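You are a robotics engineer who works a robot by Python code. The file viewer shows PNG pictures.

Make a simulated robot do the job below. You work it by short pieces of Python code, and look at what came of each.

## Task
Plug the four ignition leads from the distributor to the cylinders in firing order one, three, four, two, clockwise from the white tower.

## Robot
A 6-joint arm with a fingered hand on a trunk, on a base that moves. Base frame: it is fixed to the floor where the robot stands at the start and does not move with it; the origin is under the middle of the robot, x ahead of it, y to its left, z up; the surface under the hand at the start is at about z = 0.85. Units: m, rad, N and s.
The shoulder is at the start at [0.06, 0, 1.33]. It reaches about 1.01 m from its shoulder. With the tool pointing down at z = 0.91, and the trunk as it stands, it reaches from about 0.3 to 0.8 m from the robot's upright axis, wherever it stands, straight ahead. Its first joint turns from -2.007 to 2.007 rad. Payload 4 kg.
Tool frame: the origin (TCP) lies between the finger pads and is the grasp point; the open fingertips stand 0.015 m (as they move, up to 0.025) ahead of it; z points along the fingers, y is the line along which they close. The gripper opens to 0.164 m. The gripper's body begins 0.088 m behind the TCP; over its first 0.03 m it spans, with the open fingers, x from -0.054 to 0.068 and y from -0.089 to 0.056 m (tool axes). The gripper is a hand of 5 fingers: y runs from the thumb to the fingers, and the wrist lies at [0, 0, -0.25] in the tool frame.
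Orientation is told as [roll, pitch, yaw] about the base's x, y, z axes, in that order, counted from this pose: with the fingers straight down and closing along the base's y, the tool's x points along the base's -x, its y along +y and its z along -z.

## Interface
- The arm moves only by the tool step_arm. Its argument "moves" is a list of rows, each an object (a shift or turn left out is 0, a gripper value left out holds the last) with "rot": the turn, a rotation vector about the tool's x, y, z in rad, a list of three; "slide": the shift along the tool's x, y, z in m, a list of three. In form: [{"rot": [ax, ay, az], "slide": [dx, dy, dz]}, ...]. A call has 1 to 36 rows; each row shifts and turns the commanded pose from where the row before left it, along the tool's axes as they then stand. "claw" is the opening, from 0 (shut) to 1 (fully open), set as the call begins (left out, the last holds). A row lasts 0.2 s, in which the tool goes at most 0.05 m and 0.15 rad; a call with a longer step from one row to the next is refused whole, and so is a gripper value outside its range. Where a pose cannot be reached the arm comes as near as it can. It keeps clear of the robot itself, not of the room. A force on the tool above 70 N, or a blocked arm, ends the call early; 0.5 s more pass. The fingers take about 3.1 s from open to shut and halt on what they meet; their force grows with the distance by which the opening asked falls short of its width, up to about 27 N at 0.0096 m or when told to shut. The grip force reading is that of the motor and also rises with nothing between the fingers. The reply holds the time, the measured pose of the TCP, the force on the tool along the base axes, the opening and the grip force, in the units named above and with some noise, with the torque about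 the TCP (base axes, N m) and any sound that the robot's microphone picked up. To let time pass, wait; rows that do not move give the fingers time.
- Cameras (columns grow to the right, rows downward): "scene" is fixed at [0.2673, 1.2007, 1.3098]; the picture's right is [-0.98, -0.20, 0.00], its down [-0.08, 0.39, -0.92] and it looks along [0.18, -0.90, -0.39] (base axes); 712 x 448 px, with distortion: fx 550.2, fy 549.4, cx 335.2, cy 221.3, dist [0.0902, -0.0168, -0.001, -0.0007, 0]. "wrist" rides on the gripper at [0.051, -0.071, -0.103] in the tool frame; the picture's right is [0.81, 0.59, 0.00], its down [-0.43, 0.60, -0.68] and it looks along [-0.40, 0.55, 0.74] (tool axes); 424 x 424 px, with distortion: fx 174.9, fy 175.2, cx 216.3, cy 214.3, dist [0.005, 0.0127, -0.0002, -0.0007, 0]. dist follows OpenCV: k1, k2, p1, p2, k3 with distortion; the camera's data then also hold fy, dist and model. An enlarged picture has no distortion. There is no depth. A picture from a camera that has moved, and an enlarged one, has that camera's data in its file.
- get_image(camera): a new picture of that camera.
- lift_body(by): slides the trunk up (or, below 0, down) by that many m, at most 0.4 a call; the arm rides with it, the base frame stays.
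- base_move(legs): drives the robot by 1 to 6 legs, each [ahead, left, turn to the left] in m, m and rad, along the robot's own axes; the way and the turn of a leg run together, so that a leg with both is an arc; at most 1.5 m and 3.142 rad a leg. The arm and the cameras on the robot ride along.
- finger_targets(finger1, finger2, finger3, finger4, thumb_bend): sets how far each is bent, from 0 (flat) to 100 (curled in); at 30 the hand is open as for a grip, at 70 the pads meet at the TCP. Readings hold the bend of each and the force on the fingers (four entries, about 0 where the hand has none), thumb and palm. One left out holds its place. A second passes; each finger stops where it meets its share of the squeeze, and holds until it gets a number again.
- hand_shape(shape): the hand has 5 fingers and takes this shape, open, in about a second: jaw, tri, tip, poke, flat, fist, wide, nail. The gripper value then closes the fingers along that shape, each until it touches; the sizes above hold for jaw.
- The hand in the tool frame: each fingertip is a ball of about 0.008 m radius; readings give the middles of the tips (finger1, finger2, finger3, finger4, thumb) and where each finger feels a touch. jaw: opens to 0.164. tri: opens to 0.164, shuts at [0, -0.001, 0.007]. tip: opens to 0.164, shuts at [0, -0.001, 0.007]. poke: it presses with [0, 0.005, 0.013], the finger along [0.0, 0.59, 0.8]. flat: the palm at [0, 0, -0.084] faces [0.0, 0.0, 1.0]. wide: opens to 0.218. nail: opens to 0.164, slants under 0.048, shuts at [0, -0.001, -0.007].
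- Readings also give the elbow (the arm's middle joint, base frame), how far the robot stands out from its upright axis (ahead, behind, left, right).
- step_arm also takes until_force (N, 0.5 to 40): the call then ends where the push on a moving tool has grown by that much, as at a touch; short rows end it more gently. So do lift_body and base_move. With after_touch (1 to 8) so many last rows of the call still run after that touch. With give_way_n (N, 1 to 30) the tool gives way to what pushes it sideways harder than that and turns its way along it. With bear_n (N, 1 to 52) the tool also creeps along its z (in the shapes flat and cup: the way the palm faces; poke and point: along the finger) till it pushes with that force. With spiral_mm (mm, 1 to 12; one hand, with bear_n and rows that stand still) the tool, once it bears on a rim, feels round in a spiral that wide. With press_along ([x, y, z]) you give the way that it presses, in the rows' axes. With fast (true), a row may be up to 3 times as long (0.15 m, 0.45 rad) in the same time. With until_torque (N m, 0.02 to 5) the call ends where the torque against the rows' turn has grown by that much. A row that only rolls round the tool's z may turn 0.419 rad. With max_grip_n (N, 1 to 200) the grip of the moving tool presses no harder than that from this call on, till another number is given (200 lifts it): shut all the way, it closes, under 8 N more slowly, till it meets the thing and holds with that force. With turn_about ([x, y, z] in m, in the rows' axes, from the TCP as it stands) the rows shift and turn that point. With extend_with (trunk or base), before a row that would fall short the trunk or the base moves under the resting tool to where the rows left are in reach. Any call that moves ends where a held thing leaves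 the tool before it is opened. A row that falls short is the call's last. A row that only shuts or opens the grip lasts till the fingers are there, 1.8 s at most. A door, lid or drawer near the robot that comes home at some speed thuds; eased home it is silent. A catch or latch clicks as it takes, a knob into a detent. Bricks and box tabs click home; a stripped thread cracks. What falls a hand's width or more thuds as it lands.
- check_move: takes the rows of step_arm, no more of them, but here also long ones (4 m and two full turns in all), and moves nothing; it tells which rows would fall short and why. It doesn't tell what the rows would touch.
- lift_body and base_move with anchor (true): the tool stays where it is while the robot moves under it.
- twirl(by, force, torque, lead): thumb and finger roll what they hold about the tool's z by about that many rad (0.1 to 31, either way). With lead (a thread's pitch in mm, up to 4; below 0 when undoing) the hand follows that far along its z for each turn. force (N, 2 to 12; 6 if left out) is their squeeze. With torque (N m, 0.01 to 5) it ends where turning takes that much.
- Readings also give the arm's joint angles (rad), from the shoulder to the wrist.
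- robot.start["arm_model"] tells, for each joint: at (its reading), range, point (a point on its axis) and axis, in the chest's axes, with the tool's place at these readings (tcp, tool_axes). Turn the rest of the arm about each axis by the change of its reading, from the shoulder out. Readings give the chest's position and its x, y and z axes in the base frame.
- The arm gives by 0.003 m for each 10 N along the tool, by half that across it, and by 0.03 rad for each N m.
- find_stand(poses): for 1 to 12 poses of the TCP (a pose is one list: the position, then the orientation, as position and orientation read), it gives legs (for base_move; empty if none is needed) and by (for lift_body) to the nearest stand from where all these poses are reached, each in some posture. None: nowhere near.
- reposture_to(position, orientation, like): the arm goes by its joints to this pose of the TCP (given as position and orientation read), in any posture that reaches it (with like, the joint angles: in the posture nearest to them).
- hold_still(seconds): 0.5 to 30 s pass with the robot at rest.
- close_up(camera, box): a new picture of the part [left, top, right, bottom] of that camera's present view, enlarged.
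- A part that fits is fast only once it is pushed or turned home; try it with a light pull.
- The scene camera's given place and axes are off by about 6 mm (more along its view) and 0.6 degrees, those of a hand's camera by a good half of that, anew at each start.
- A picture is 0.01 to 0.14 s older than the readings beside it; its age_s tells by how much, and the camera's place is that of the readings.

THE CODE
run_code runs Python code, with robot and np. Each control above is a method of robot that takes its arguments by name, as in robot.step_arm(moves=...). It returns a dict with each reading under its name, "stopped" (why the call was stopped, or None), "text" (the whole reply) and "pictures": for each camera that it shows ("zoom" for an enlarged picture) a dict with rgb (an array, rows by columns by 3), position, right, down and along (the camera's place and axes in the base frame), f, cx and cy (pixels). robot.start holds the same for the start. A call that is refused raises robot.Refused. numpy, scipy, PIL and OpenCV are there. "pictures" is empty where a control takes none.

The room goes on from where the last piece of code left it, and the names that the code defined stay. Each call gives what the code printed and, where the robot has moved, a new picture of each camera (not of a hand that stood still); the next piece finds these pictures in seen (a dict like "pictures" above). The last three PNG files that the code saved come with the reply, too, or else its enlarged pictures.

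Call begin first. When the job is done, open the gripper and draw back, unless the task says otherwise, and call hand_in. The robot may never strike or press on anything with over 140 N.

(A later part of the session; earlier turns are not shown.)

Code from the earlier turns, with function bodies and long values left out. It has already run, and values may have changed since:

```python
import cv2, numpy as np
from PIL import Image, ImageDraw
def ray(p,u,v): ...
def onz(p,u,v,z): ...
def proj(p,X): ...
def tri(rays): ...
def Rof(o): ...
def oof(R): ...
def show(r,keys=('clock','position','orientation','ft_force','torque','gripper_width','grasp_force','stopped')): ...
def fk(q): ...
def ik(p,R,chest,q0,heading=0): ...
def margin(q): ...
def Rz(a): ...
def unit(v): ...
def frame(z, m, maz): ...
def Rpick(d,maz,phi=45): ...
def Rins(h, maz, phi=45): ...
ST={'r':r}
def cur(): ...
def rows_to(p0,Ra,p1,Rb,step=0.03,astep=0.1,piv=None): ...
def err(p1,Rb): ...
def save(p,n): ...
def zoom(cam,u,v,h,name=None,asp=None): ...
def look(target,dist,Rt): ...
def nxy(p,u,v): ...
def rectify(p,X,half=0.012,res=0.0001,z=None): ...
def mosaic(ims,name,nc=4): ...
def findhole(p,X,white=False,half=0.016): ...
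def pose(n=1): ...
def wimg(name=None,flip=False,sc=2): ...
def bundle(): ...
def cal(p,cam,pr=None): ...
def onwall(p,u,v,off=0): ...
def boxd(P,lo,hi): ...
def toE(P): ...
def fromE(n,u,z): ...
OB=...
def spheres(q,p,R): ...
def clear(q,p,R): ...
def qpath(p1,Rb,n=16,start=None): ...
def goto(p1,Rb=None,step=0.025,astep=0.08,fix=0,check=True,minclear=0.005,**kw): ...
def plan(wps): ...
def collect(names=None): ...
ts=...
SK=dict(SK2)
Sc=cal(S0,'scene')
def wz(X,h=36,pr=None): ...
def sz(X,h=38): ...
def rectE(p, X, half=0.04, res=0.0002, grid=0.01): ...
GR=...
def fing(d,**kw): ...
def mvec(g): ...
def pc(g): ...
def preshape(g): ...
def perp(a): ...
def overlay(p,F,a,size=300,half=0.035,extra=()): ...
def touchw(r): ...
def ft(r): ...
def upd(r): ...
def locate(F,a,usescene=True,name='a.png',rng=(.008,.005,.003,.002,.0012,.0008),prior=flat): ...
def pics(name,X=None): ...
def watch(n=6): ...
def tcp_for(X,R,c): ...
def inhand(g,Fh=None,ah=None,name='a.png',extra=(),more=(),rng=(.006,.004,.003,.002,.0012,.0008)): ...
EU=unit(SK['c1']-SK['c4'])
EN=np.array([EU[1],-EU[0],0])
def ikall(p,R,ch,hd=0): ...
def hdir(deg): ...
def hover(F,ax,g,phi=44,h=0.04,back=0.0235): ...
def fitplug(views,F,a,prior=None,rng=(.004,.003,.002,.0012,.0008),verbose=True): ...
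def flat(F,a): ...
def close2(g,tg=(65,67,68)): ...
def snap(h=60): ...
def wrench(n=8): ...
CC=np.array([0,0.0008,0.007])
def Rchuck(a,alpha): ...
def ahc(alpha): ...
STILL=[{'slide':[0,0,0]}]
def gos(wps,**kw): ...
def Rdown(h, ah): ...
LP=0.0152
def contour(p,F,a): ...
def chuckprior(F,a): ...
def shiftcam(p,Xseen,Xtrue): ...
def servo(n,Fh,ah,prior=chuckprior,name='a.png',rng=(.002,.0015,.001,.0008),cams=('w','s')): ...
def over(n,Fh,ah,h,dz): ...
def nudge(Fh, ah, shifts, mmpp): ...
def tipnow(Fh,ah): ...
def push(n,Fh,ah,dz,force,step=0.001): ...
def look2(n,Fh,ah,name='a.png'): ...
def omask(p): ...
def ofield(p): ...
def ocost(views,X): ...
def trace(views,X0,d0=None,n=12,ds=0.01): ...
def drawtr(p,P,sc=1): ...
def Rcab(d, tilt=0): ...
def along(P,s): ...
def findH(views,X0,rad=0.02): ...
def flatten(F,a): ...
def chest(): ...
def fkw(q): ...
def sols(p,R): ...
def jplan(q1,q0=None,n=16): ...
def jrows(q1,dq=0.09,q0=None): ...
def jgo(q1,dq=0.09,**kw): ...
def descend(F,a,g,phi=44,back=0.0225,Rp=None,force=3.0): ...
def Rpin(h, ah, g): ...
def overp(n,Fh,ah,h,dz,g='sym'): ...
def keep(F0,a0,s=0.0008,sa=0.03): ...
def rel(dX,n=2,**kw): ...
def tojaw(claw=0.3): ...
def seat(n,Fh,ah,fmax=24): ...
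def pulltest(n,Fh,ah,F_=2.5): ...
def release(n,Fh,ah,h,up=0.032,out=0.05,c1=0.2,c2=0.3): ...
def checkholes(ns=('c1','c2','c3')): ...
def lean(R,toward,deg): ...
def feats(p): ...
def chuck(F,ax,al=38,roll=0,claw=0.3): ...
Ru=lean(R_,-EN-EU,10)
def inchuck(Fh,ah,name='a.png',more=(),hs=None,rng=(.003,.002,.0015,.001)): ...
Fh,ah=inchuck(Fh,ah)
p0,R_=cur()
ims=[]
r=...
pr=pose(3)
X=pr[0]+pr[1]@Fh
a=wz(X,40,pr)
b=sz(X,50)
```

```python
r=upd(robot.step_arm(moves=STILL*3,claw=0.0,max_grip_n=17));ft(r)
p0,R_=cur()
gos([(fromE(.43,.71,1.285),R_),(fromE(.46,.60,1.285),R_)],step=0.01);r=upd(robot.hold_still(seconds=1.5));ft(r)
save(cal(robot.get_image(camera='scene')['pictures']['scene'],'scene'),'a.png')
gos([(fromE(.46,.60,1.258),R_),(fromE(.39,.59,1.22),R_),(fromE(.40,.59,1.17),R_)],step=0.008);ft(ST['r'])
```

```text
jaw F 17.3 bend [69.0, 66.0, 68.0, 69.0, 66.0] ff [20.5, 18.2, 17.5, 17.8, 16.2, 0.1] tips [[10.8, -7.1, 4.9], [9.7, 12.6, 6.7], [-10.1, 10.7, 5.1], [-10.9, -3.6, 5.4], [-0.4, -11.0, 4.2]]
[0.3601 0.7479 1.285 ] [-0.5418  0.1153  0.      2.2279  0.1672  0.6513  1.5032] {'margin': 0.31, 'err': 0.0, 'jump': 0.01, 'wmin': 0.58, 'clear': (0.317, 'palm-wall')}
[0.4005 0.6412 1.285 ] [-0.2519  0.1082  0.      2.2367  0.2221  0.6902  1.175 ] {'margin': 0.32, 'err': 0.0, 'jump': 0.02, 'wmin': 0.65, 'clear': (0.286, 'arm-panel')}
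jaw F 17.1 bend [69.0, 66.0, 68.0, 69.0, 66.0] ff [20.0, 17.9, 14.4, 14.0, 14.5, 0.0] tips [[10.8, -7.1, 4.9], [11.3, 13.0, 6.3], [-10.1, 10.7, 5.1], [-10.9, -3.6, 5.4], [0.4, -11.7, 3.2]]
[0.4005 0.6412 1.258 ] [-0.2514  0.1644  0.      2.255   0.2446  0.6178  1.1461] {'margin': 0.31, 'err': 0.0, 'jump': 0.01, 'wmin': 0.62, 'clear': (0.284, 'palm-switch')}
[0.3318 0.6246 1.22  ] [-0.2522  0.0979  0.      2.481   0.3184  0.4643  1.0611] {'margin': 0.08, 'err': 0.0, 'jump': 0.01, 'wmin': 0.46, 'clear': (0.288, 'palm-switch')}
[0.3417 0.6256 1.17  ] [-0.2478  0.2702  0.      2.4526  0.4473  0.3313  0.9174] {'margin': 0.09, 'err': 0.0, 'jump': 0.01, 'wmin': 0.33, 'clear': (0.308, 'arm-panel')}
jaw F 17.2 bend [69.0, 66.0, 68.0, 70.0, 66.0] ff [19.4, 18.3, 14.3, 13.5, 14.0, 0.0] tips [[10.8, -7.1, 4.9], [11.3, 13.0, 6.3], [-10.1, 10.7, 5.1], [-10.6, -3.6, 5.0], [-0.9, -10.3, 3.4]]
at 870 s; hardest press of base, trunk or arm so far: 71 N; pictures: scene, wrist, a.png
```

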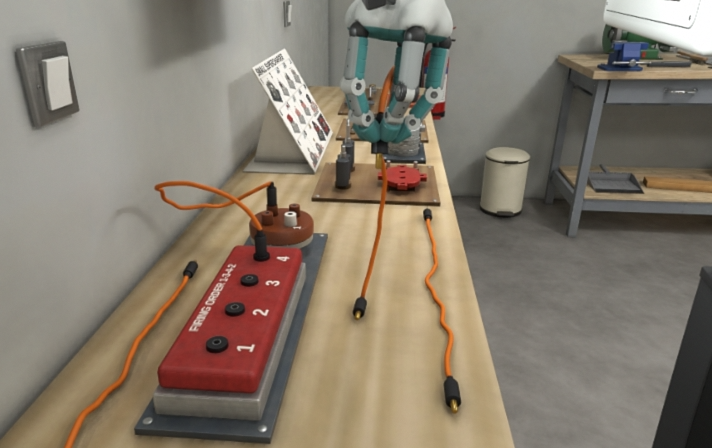

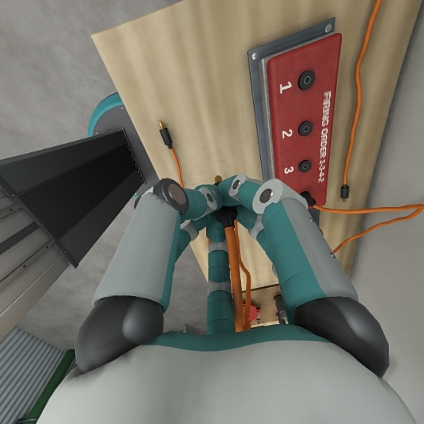

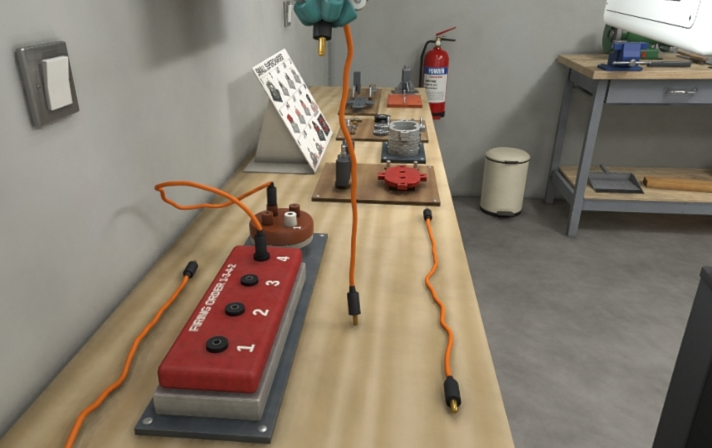

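```python
ah=ahc(17);Fh=CC+0.022*ah;h=unit(0.35*EN+EU)
p1,R1=over('c3',Fh,ah,h,0.07)
gos([(fromE(.48,.56,1.10),R1),(p1,R1),over('c3',Fh,ah,h,0.016)],step=0.014,astep=0.06);ft(ST['r'])
def view2(n,Fh,ah,name='a.png',half=0.03,size=450):
    pr=pose(3);X=pr[0]+pr[1]@Fh;aw=pr[1]@ah;V=[];ims=[];mid=0.5*(X+SK[n])
    for cn in 'ws':
        p=wz(mid,45,pr) if cn=='w' else sz(mid,38)
        Xc,sc,r0,im=findhole(p,SK[n],n=='T1',0.0095);print(cn,'hole',round(sc,2),((Xc-SK[n])*1000).round(1))
        if sc>0.7: p=shiftcam(p,Xc,SK[n])
        Xm=X+0.008*aw;c=proj(p,Xm)[0];s_=size/2/(half*p['f']/np.linalg.norm(Xm-p['position']))
        A=np.array([[s_,0,size/2-s_*c[0]],[0,s_,size/2-s_*c[1]]]);im=cv2.warpAffine(p['rgb'],A,(size,size),flags=cv2.INTER_CUBIC)
        im=(255*(im/255.)**0.75).astype(np.uint8)
        for s,r,nn,k in contour(p,X,aw):
            u=A@np.r_[proj(p,X+s*aw+r)[0],1];cv2.circle(im,(int(round(u[0])),int(round(u[1]))),1,(0,255,0) if k==0 else (0,80,255),-1)
        for Y,col in((SK[n],(255,0,255)),(X+(LP-0.0034)*aw,(0,255,255))):
            u=A@np.r_[proj(p,Y)[0],1];cv2.drawMarker(im,(int(round(u[0])),int(round(u[1]))),col,cv2.MARKER_CROSS,9,1);print('  mark',u.round(0))
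        V.append((p,A));ims.append(im)
    mosaic(ims,name,2);ST['v2']=(V,pr,size);print('tip-hole',((X+LP*aw-SK[n])*1000).round(1))
def picktip(n,uw,us,C=None):
    # uw, us: centre of the pin 3.4 mm short of its end, in the two halves of the picture
    V,pr,size=ST['v2'];rays=[]
    for (p,A),u in zip(V,(uw,(us[0]-size,us[1]))):
        rays.append(ray(p,*((np.array(u)-A[:,2])/A[0,0])))
    X,e=tri(rays);th=pr[1].T@(X-pr[0])
    if C is None:
        t=np.array(ST['r']['fingertips']).mean(0);C=np.array([t[0],t[1],0.0065])
    a=unit(th-C);Fh=th-(LP-0.0034)*a
    print('miss mm',np.round(np.array(e)*1000,2),'Fh',Fh,'ah',a,'alpha',np.degrees(np.arccos(a[2])).round(1),'tip-hole',((pr[0]+pr[1]@(Fh+LP*a)-SK[n])*1000).round(1),'axis',pr[1]@a);return Fh,a
view2('c3',Fh,ah)
```

```text
[0.4242 0.6033 1.1   ] [-0.3732  0.704   0.      1.975  -0.3958  0.6745  2.5114] {'margin': 0.14, 'err': 0.0, 'jump': 0.16, 'wmin': 0.32, 'clear': (0.181, 'cam-switch')}
[0.5339 0.5529 1.0399] [-0.2199  0.9908  0.      1.5901 -0.4035  0.7357  2.346 ] {'margin': 0.5, 'err': 0.0, 'jump': 0.03, 'wmin': 0.68, 'clear': (0.07, 'cam-switch')}
[0.5339 0.5529 0.9859] [-0.2199  1.1169  0.      1.5182 -0.4289  0.6862  2.3795] {'margin': 0.62, 'err': 0.0, 'jump': 0.01, 'wmin': 0.69, 'clear': (0.071, 'cam-switch')}
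jaw F 16.9 bend [69.0, 66.0, 68.0, 70.0, 66.0] ff [19.3, 18.0, 14.2, 13.7, 14.0, 0.0] tips [[10.8, -7.1, 4.9], [11.1, 12.0, 6.8], [-10.1, 10.7, 5.1], [-10.6, -3.6, 5.0], [-0.9, -10.3, 3.4]]
w hole 0.84 [-1.1 -0.1  0. ]
  mark [206.  95.]
  mark [220. 205.]
s hole 0.96 [-0.1  0.   0. ]
  mark [221. 383.]
  mark [227. 251.]
tip-hole [-2.1 -0.1 16.6]
at 880 s; hardest press of base, trunk or arm so far: 71 N; pictures: scene, wrist, a.png
```

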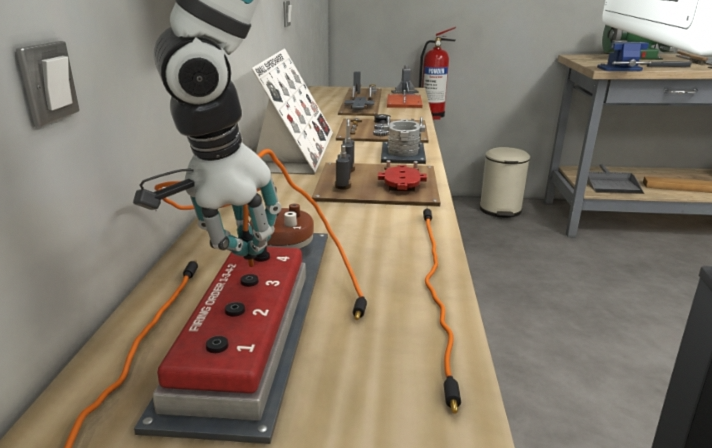

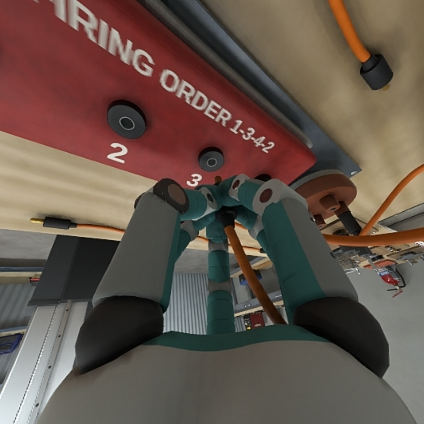

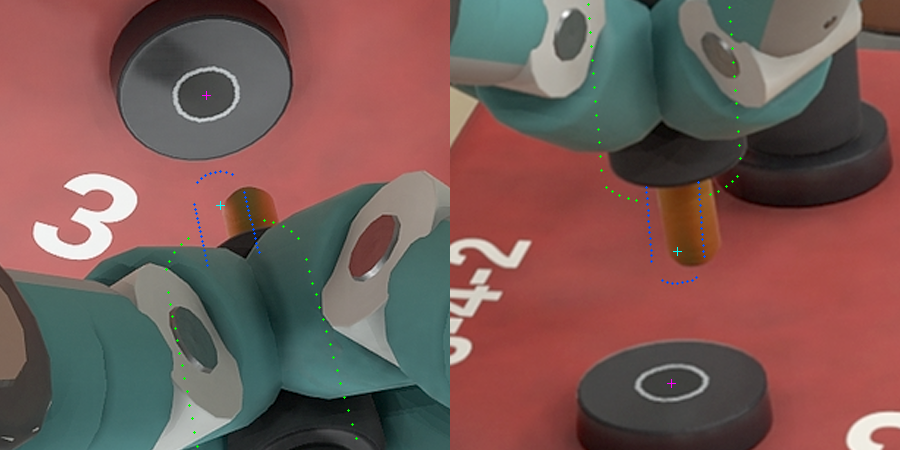

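```python
Fh,ah=picktip('c3',(248,220),(693,234))
goto(*over('c3',Fh,ah,h,0.012),step=0.004,astep=0.03);goto(*over('c3',Fh,ah,h,0.005),step=0.003,fix=1)
view2('c3',Fh,ah)
```

```text
miss mm [0.02 0.02] Fh [ 0.0007 -0.0026  0.0294] ah [ 0.0259 -0.1284  0.9914] alpha 7.5 tip-hole [-2.5 -6.  16.4] axis [-0.0192 -0.1677 -0.9857]
w hole 0.48 [0.1 1.6 0. ]
  mark [215. 182.]
  mark [223. 207.]
s hole 0.95 [-0.1  0.   0. ]
  mark [242. 300.]
  mark [227. 251.]
tip-hole [1.5 0.5 4.1]
at 886 s; hardest press of base, trunk or arm so far: 71 N; pictures: scene, wrist, a.png
```

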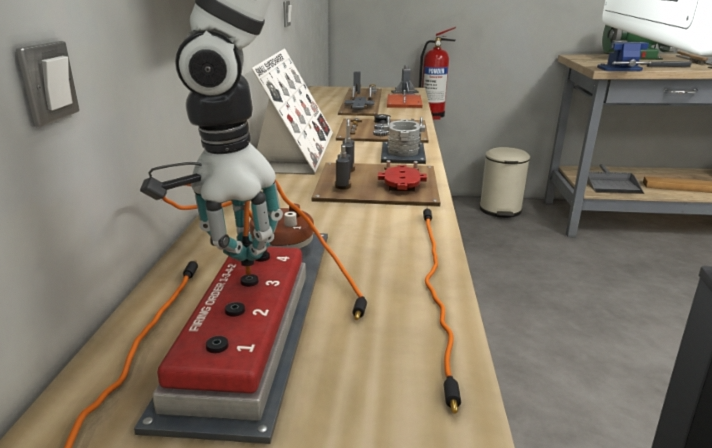

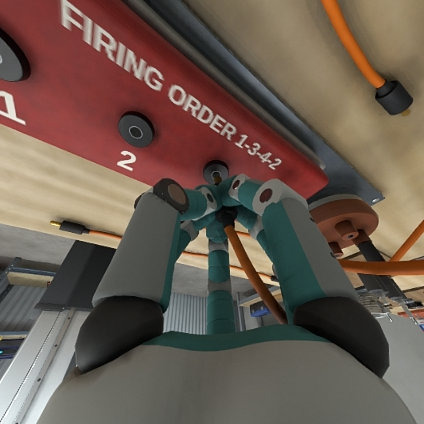

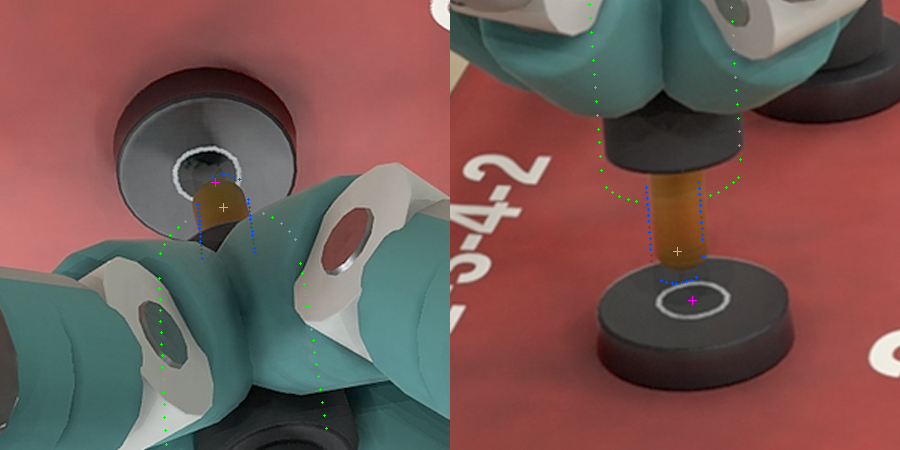

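```python
def fixhole(n,uw=None,us=None):
    V,pr,size=ST['v2'];out=[]
    for (p,A),u in zip(V,(uw,None if us is None else (us[0]-size,us[1]))):
        if u is not None:
            uv=(np.array(u)-A[:,2])/A[0,0];p=shiftcam(p,onz(p,*uv,SK[n][2]),SK[n])
        out.append((p,A))
    ST['v2']=(out,pr,size)
fixhole('c3',(207,173));Fh,ah=picktip('c3',(218,212),(681,237))
def center(n,Fh,ah,dz=0.003):
    for k in range(3):
        pose(2);e=tipnow(Fh,ah)-SK[n]-[0,0,dz];print('e',(e*1000).round(1))
        if np.hypot(*e[:2])<0.0008 and abs(e[2])<0.002: break
        rel(-e*0.9,2)
center('c3',Fh,ah);r=push('c3',Fh,ah,-0.008,4);look2('c3',Fh,ah)
```

```text
miss mm [0.12 0.12] Fh [ 0.0005 -0.0018  0.0278] ah [ 0.0186 -0.1002  0.9948] alpha 5.8 tip-hole [ 1.  -0.5  5.8] axis [-0.0125 -0.0191 -0.9997]
e [ 1.  -0.5  2.8]
e [-0.5 -1.   1. ]
e [-0.7  0.3 -1.3]
STOPPED: stopped in row 8: the force on the tool changed by as much as was asked; the commanded pos
tip-hole mm [ 0.6  0.4 -3.5] F [-0.62, -1.47, 0.1] ff [18.4, 17.8, 14.8, 13.8, 13.0, 0.1]
at 893 s; hardest press of base, trunk or arm so far: 71 N; pictures: scene, wrist, a.png
```

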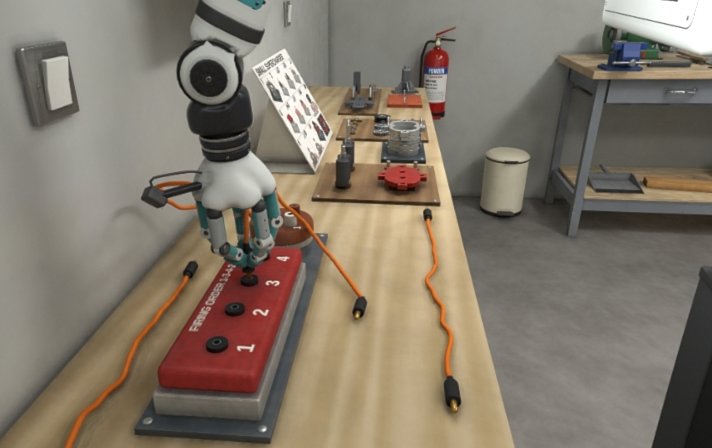

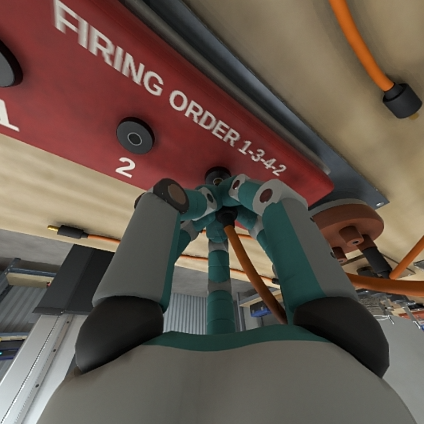

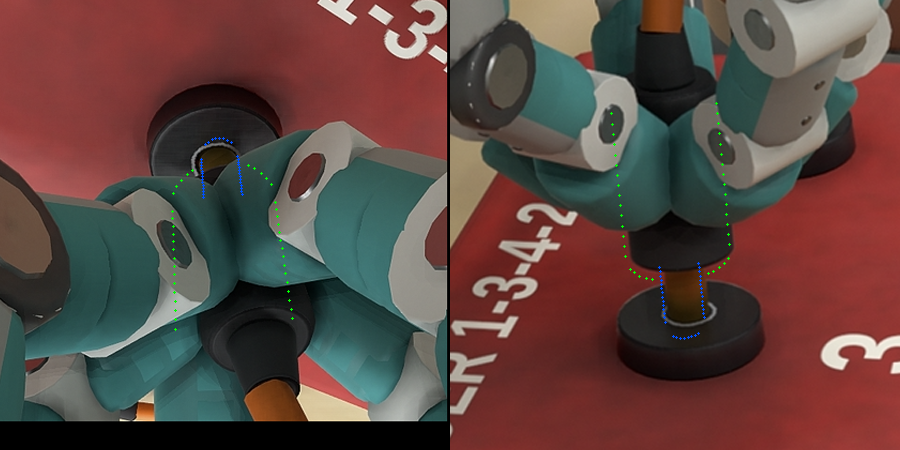

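```python
r=upd(robot.step_arm(moves=STILL*3,claw=0.0,max_grip_n=22))
ok=seat('c3',Fh,ah,fmax=28);look2('c3',Fh,ah)
if ok:
    pulltest('c3',Fh,ah);release('c3',Fh,ah,h,up=0.035,out=0.05,c2=0.34)
    p,R=cur();gos([(p+[0,0,.03]+EU*0.05-EN*0.04,R)],step=0.012);save(sz(SK['c3']+[0,-.03,.02],45),'b.png')
```

```text
tip-hole mm [ 1.9  0.3 -3.5] F [-0.19, -0.8, 4.29] ff [22.2, 22.3, 20.0, 17.6, 18.7, 0.0]
tip-hole mm [-0.  -0.5 -4.7] F [0.0, -1.4, 6.61] ff [22.3, 22.5, 20.8, 18.0, 19.1, 0.1]
tip-hole mm [-0.4  0.6 -3.5] F [-1.68, -0.79, 10.35] ff [22.4, 22.7, 21.6, 18.7, 19.8, 0.0]
tip-hole mm [-0.2  0.6 -3.9] F [-1.88, -0.37, 11.71] ff [22.5, 22.8, 22.1, 19.3, 20.1, 0.0]
tip-hole mm [ 1.6 -0.5 -8. ] F [-1.6, -0.95, 13.07] ff [22.5, 23.3, 22.5, 19.0, 20.5, 0.0]
tip-hole mm [ 1.6 -0.4 -8.4] F [-3.11, -0.5, 17.86] ff [22.7, 23.7, 22.8, 19.6, 20.8, 0.0]
tip-hole mm [ 1.7  2.4 -9.9] F [-3.53, 1.45, 21.59] ff [23.4, 23.8, 23.4, 20.7, 22.4, 0.0]
tip-hole mm [  1.4   2.9 -10.4] F [-2.13, -0.42, 23.79] ff [23.9, 24.3, 23.5, 20.1, 22.1, 0.0]
tip-hole mm [  0.9   1.7 -10.1] F [-4.68, 2.12, 27.82] ff [24.0, 24.8, 24.1, 21.6, 23.3, 0.0]
tip-hole mm [  0.5   1.9 -10.6] F [-4.06, 1.68, 30.07] ff [24.7, 24.9, 24.3, 21.6, 23.7, 0.0]
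snapped False
at 907 s; hardest press of base, trunk or arm so far: 71 N; pictures: scene, wrist, a.png
```

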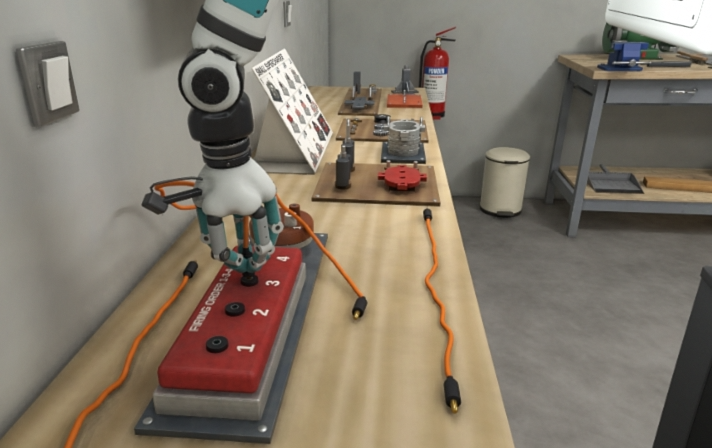

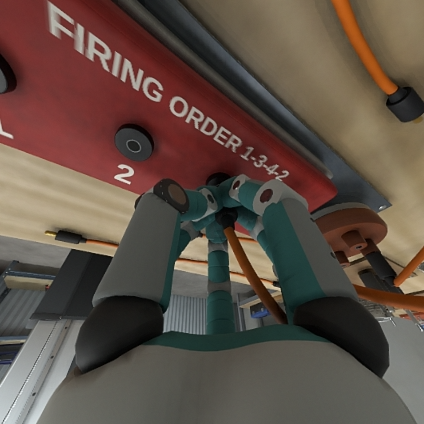

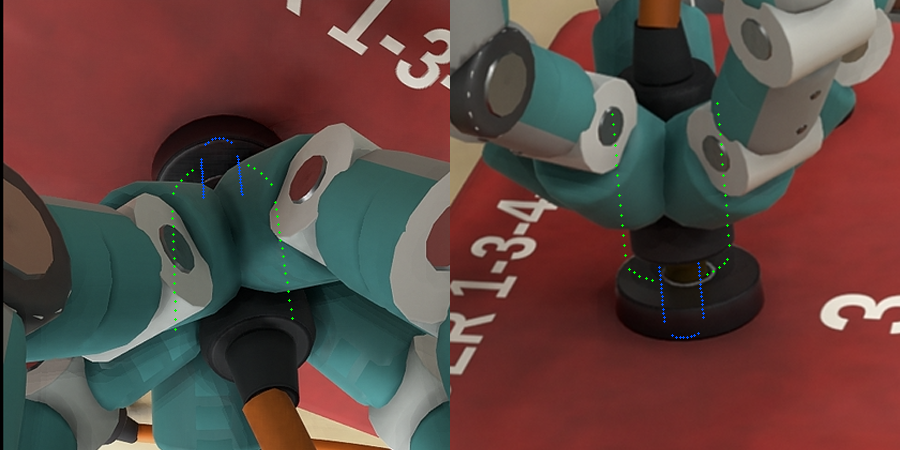

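```python
rel([0,0,.006],3);print(*wrench(4),(tipnow(Fh,ah)-SK['c3'])*1000)
for k in range(4):
    f,t=wrench(3);p,R=cur();arm=p-(SK['c3']-[0,0,.004]);M=t+np.cross(arm,f);print('f',f,'M about hole',M,'grip offset',((p+R@[0,0.0005,.0065]-SK['c3'])*1000).round(1))
    if np.hypot(*M[:2])<0.03: break
    rel(np.clip(np.array([M[1],-M[0],0])*0.012,-.0015,.0015),1)
look2('c3',Fh,ah)
```

```text
[-2.5775  2.245  17.24  ] [-0.08   -0.0125 -0.01  ] [  0.1063   1.7284 -10.2331]
f [-2.51  2.43 17.26] M about hole [-0.1133 -0.0923 -0.0161] grip offset [ 0.3  2.2 26.4]
f [-1.1533 -0.6267 16.8133] M about hole [-0.0542 -0.0819 -0.0057] grip offset [ 0.3  2.9 26.2]
f [ 0.3    -1.67   15.4833] M about hole [-0.0699 -0.0518 -0.0082] grip offset [-0.1  1.8 25.4]
f [ 3.57 -3.36 11.82] M about hole [-0.0327 -0.0405 -0.008 ] grip offset [-0.   2.5 25.3]
at 918 s; hardest press of base, trunk or arm so far: 71 N; pictures: scene, wrist, a.png
```

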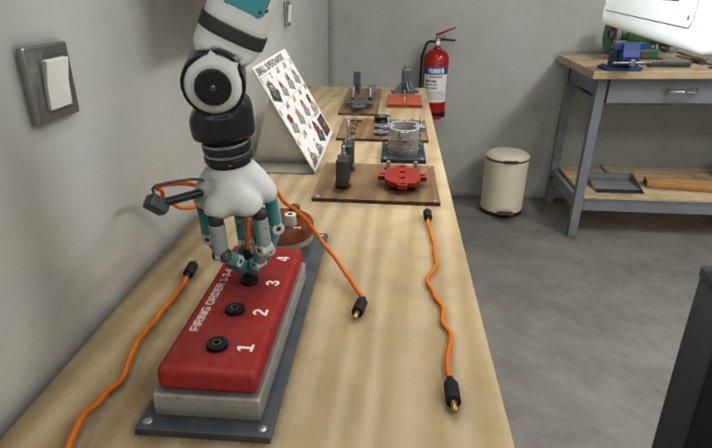

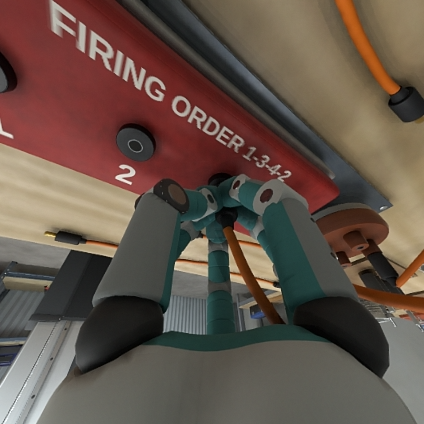

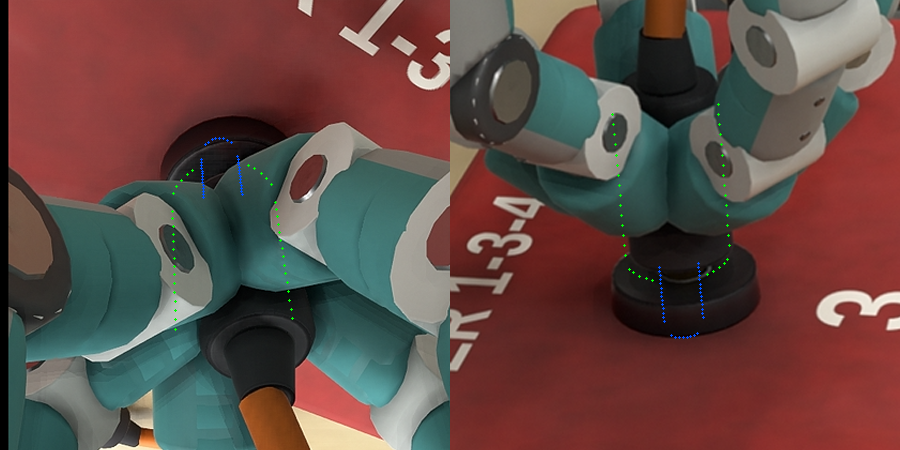

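```python
print(GR,CC,Fh,ah,h)
r=upd(robot.hold_still(seconds=0.5));ft(r);print(r['mean force'],r['torque'])
print(((tipnow(Fh,ah)-SK['c3'])*1000).round(1))
```

```text
{'sym': {'maz': -54, 'pinch': (1, 3), 'minor': 2, 'major': (0, 4)}, 'L': {'maz': 234, 'pinch': (0, 2), 'minor': 1, 'major': (3, 4)}, 'R': {'maz': 18, 'pinch': (2, 4), 'minor': 3, 'major': (0, 1)}} [0.     0.0008 0.007 ] [ 0.0005 -0.0018  0.0278] [ 0.0186 -0.1002  0.9948] [0.2386 0.9711 0.    ]
jaw F 21.9 bend [69.0, 66.0, 68.0, 70.0, 66.0] ff [25.2, 25.5, 21.9, 17.3, 20.8, 0.0] tips [[11.1, -5.8, 4.6], [11.6, 12.9, 6.5], [-10.5, 10.6, 5.1], [-8.2, -3.7, 3.7], [-0.9, -10.3, 3.4]]
[3.73, -3.19, 11.45] [-0.17, -0.17, -0.01]
[ -0.1   1.8 -11.3]
at 919 s; hardest press of base, trunk or arm so far: 71 N; pictures: scene, wrist
```

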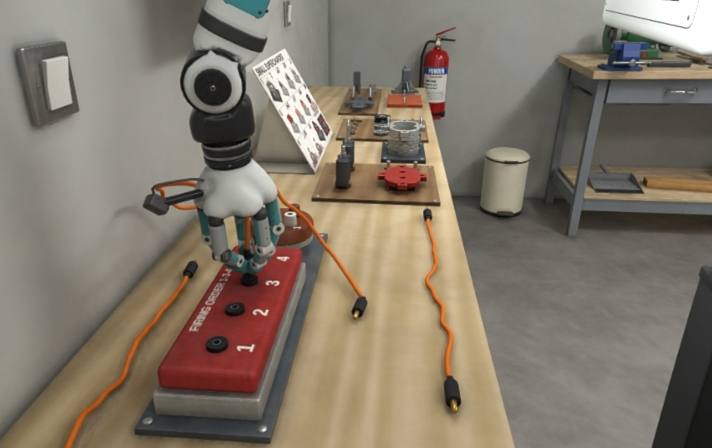

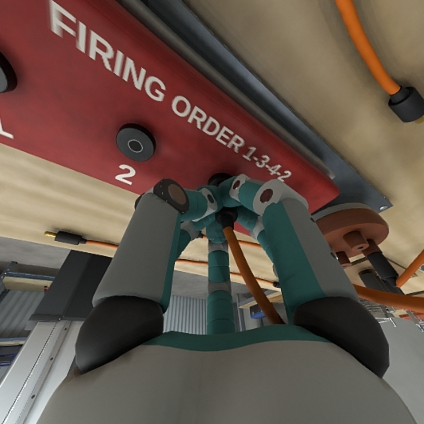

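```python
ok=seat('c3',Fh,ah,fmax=27)
r=ST['r'];ft(r);print(r['mean force'],r['torque'])
look2('c3',Fh,ah)
```

```text
>> heard: snap
tip-hole mm [ -0.6   2.  -14.5] F [3.03, -2.78, 9.9] ff [25.3, 25.1, 21.8, 17.4, 20.9, 0.0]
tip-hole mm [ -1.7   1.4 -15.3] F [2.68, -3.39, 10.44] ff [25.1, 25.4, 21.9, 17.3, 20.5, 0.0]
tip-hole mm [ -1.4   1.3 -15.4] F [1.57, -2.19, 13.69] ff [24.9, 25.2, 22.4, 17.9, 21.3, 0.0]
tip-hole mm [ -1.4   1.3 -15.6] F [-0.11, -2.04, 16.66] ff [24.8, 25.5, 22.8, 18.3, 21.5, 0.1]
snapped True
jaw F 22.6 bend [69.0, 66.0, 68.0, 70.0, 66.0] ff [24.8, 25.5, 22.8, 18.3, 21.5, 0.1] tips [[11.1, -5.8, 4.6], [11.2, 13.1, 5.8], [-10.5, 10.6, 5.1], [-8.2, -3.7, 3.7], [-0.9, -10.3, 3.4]]
[-0.11, -2.04, 16.66] [-0.13, -0.12, 0.03]
at 924 s; hardest press of base, trunk or arm so far: 71 N; pictures: scene, wrist, a.png
```

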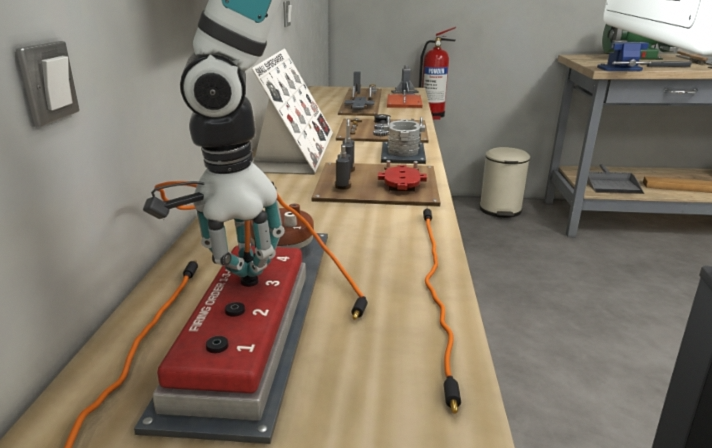

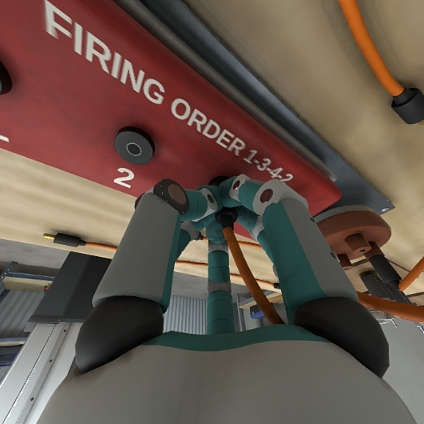

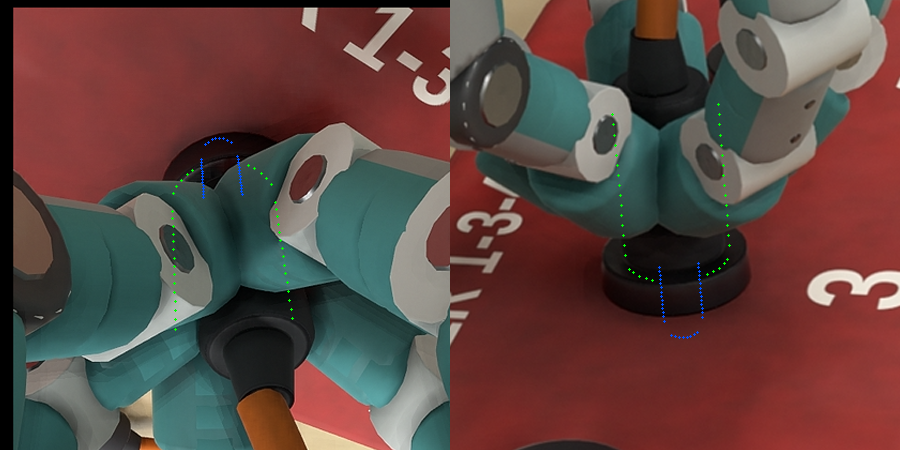

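```python
pulltest('c3',Fh,ah)
release('c3',Fh,ah,h,up=0.035,out=0.05,c2=0.34)
print(OB)
```

```text
pull [3.46, -1.29, -2.53] tip [ -2.    1.1 -14.8]
[0.0, 0.1, 0.0, 0.0, 0.1, 0.0]
[0.0, -0.5, 0.2] [0.0, 0.0, 0.0, 0.0, 0.0, 0.0]
{'panel': (array([ 0.59, -0.18,  1.27]), array([0.85 , 0.245, 2.   ])), 'wall': (array([ 0.79, -2.  ,  0.  ]), array([2., 2., 3.])), 'switch': (array([0.765, 0.47 , 1.14 ]), array([0.85 , 0.585, 1.25 ])), 'table': (array([ 0.248, -2.   ,  0.81 ]), array([0.9  , 0.802, 0.85 ])), 'poster': (array([ 0.58, -0.5 ,  0.85]), array([ 0.8 , -0.19,  1.13])), 'board': (array([ 0.28, -0.4 ,  0.85]), array([ 0.58, -0.06,  0.97])), 'engine': (array([0.52, 0.36, 0.85]), array([0.647, 0.72 , 0.922])), 'dist': (array([0.53, 0.21, 0.85]), array([0.637, 0.32 , 0.94 ]))}
at 941 s; hardest press of base, trunk or arm so far: 71 N; pictures: scene, wrist
```

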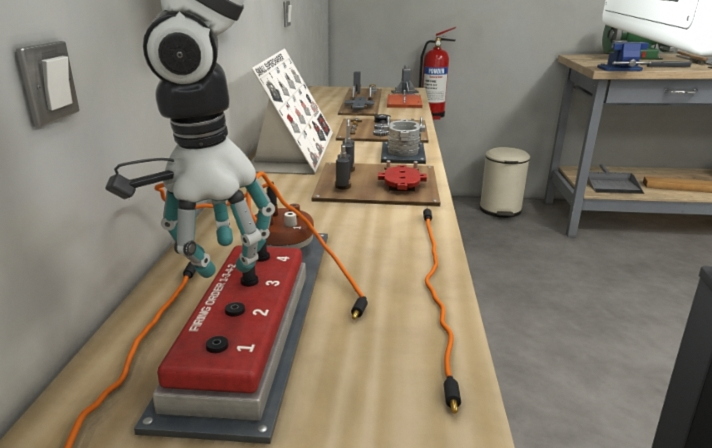

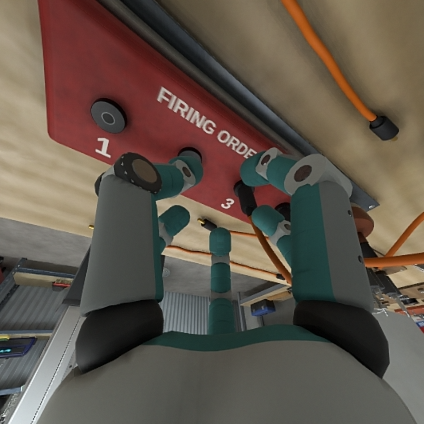

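```python
p,R=cur();print(toE(p),ST['r']['joint angles'],ST['r']['chest position'])
r=goto(p+[0,0,.12]+EU*0.02,R,step=0.012,until_force=6)
PR=pose(2);Wb=wimg() if False else None
z1=cal(zoom('scene',280,240,110),'scene');save(z1['rgb'],'a.png') if False else None
```

```text
[[0.598  0.5487 0.996 ]] [-0.23, 1.066, 0.0, 1.543, -0.173, 0.613, 2.183] [-0.058, 0.5075, 1.4384]
at 947 s; hardest press of base, trunk or arm so far: 71 N; pictures: scene, wrist, 1261_zoom.png
```

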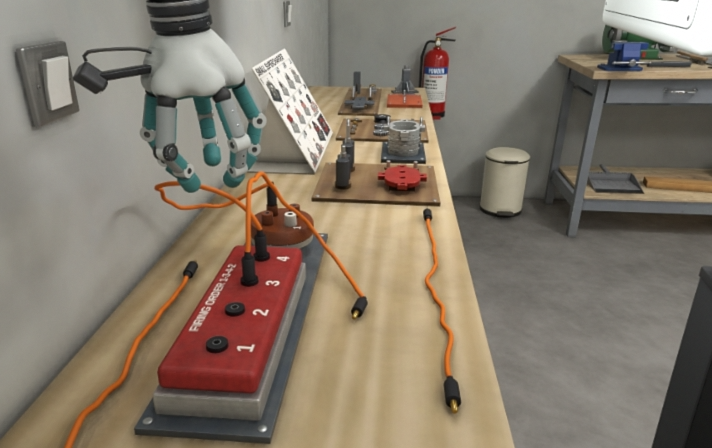

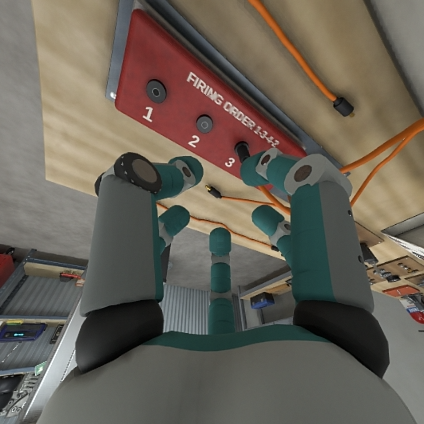

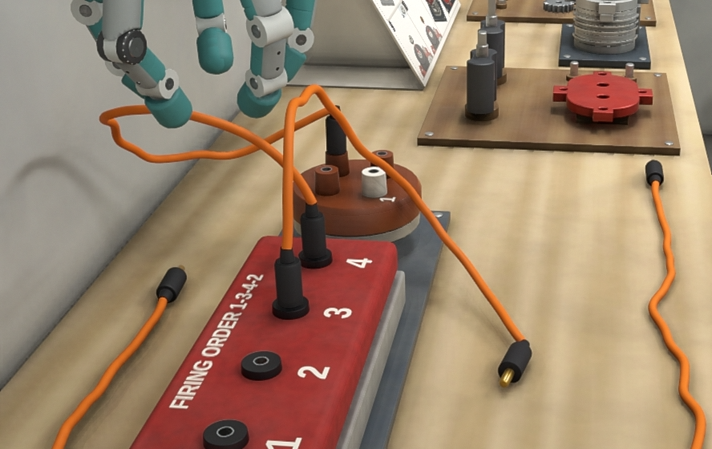

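```python
p,R=pose(3)
ims=[];HP=[]
for b in (52,66):
    r=fing({i:b for i in range(5)});r=fing({i:b for i in range(5)});ft(r)
    pr=pose(3);z_=sz(pr[0]+pr[1]@[0,0,-.05],60);HP.append((z_,pr,np.array(r['fingertips'])))
    im=z_['rgb'].copy()
    for t in r['fingertips']:
        u=proj(z_,pr[0]+pr[1]@np.array(t))[0];cv2.drawMarker(im,(int(u[0]),int(u[1])),(255,0,255),cv2.MARKER_CROSS,9,1)
    ims.append(cv2.resize(im[:,130:-130],None,fx=1.6,fy=1.6,interpolation=cv2.INTER_CUBIC))
Image.fromarray(np.hstack(ims)).save('a.png');print(ims[0].shape)
print('cam dir in tool',pr[1].T@unit(Sc['position']-pr[0]))
```

```text
fingers F 0.1 bend [52.0, 52.0, 52.0, 52.0, 52.0] ff [0.1, 0.0, 0.0, 0.1, 0.0, 0.0] tips [[42.1, -13.7, 5.8], [25.6, 36.0, 7.0], [-25.1, 36.4, 7.1], [-42.9, -14.7, 6.2], [-0.8, -45.0, 7.2]]
fingers F 0.1 bend [66.0, 66.0, 66.0, 66.0, 66.0] ff [0.1, 0.0, 0.0, 0.1, 0.1, 0.0] tips [[16.1, -5.2, 6.8], [9.7, 13.3, 6.8], [-8.7, 12.4, 6.8], [-16.0, -5.3, 6.1], [0.1, -15.7, 6.6]]
(718, 723, 3)
cam dir in tool [-0.6069 -0.7027 -0.3714]
at 956 s; hardest press of base, trunk or arm so far: 71 N; pictures: scene, wrist, a.png
```

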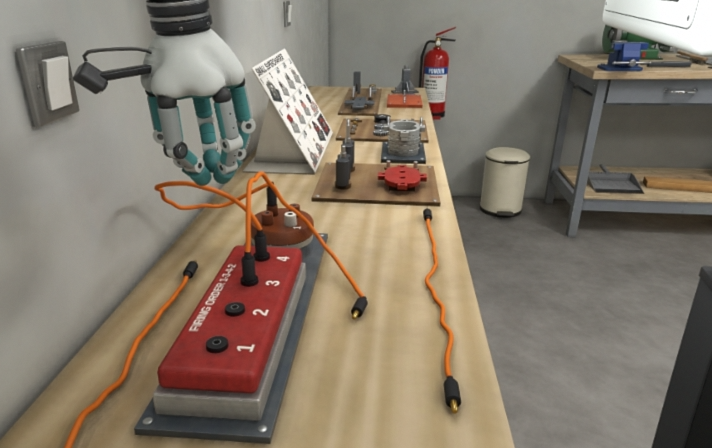

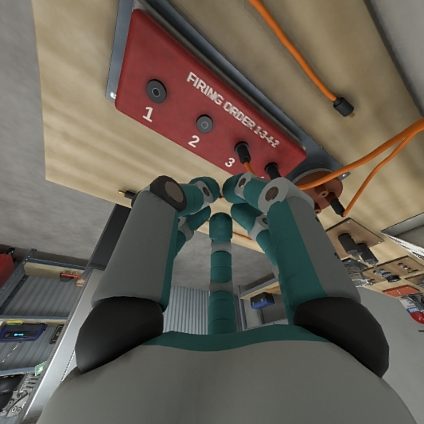

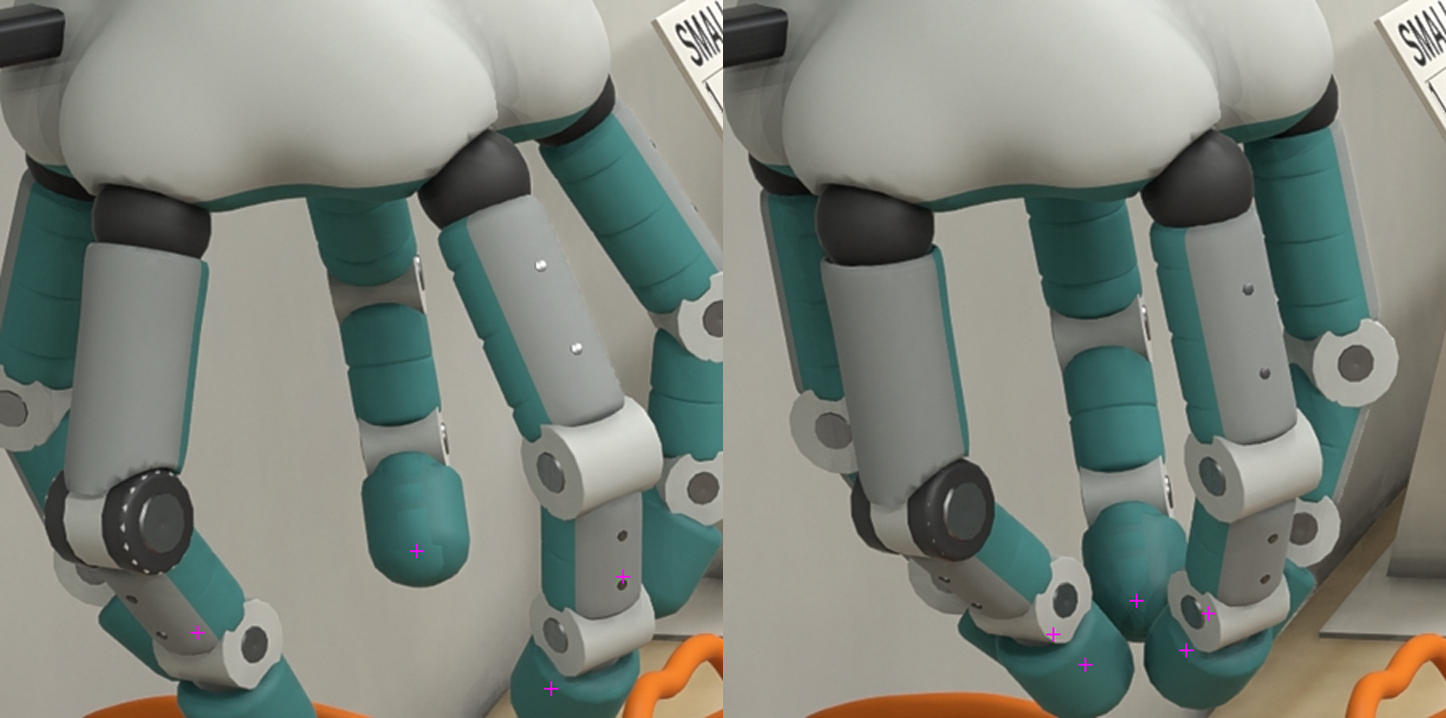

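```python
AZ=np.radians([-18,54,126,198,270])
def jfind(k,fi,uv,off):
    z_,pr,_=HP[k];u=(uv[0]+.5)/1.6-.5+130;v=(uv[1]+.5)/1.6-.5
    o,d=ray(z_,u,v);o=pr[1].T@(o-pr[0]);d=pr[1].T@d
    er=np.array([np.cos(AZ[fi]),np.sin(AZ[fi]),0]);n=np.cross([0,0,1.],er);n*=np.sign(n@o)
    t=(off-o@n)/(d@n);X=o+t*d;return np.round([X@er*1000,X[2]*1000],1)
for k,L in ((0,[(3,(477,182),0),(3,(550,472),.0095),(3,(555,635),.008),(2,(718,318),.0095),(2,(703,487),.008),(0,(10,408),.0095),(4,(160,518),.011),(4,(254,644),.008),(4,(152,225),0)]),
            (1,[(3,(489,468),.0095),(3,(469,612),.008),(2,(632,363),.0095),(2,(584,525),.008),(0,(109,430),.0095),(4,(239,508),.011),(4,(342,600),.008)])):
    for fi,uv,off in L: print(k,fi,uv,jfind(k,fi,uv,off))
print('mm per px',np.linalg.norm(HP[0][1][0]-Sc['position'])/HP[0][0]['f']/1.6*1000)
```

```text
0 3 (477, 182) [ 49.3 -90.4]
0 3 (550, 472) [ 70. -45.]
0 3 (555, 635) [ 60.5 -11.3]
0 2 (718, 318) [ 68.1 -44.2]
0 2 (703, 487) [ 60.5 -10.8]
0 0 (10, 408) [ 66.1 -45.1]
0 4 (160, 518) [ 70.  -46.6]
0 4 (254, 644) [ 51.6 -14.7]
0 4 (152, 225) [ 44.8 -89. ]
1 3 (489, 468) [ 51.5 -41.8]
1 3 (469, 612) [34.  -9.2]
1 2 (632, 363) [ 49.6 -39.5]
1 2 (584, 525) [35.3 -9.4]
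1 0 (109, 430) [ 47.5 -40.2]
1 4 (239, 508) [ 51.  -40.9]
1 4 (342, 600) [ 26.7 -12.7]
mm per px 0.19991012827655233
at 956 s; hardest press of base, trunk or arm so far: 71 N; pictures: none, as the robot has not moved
```

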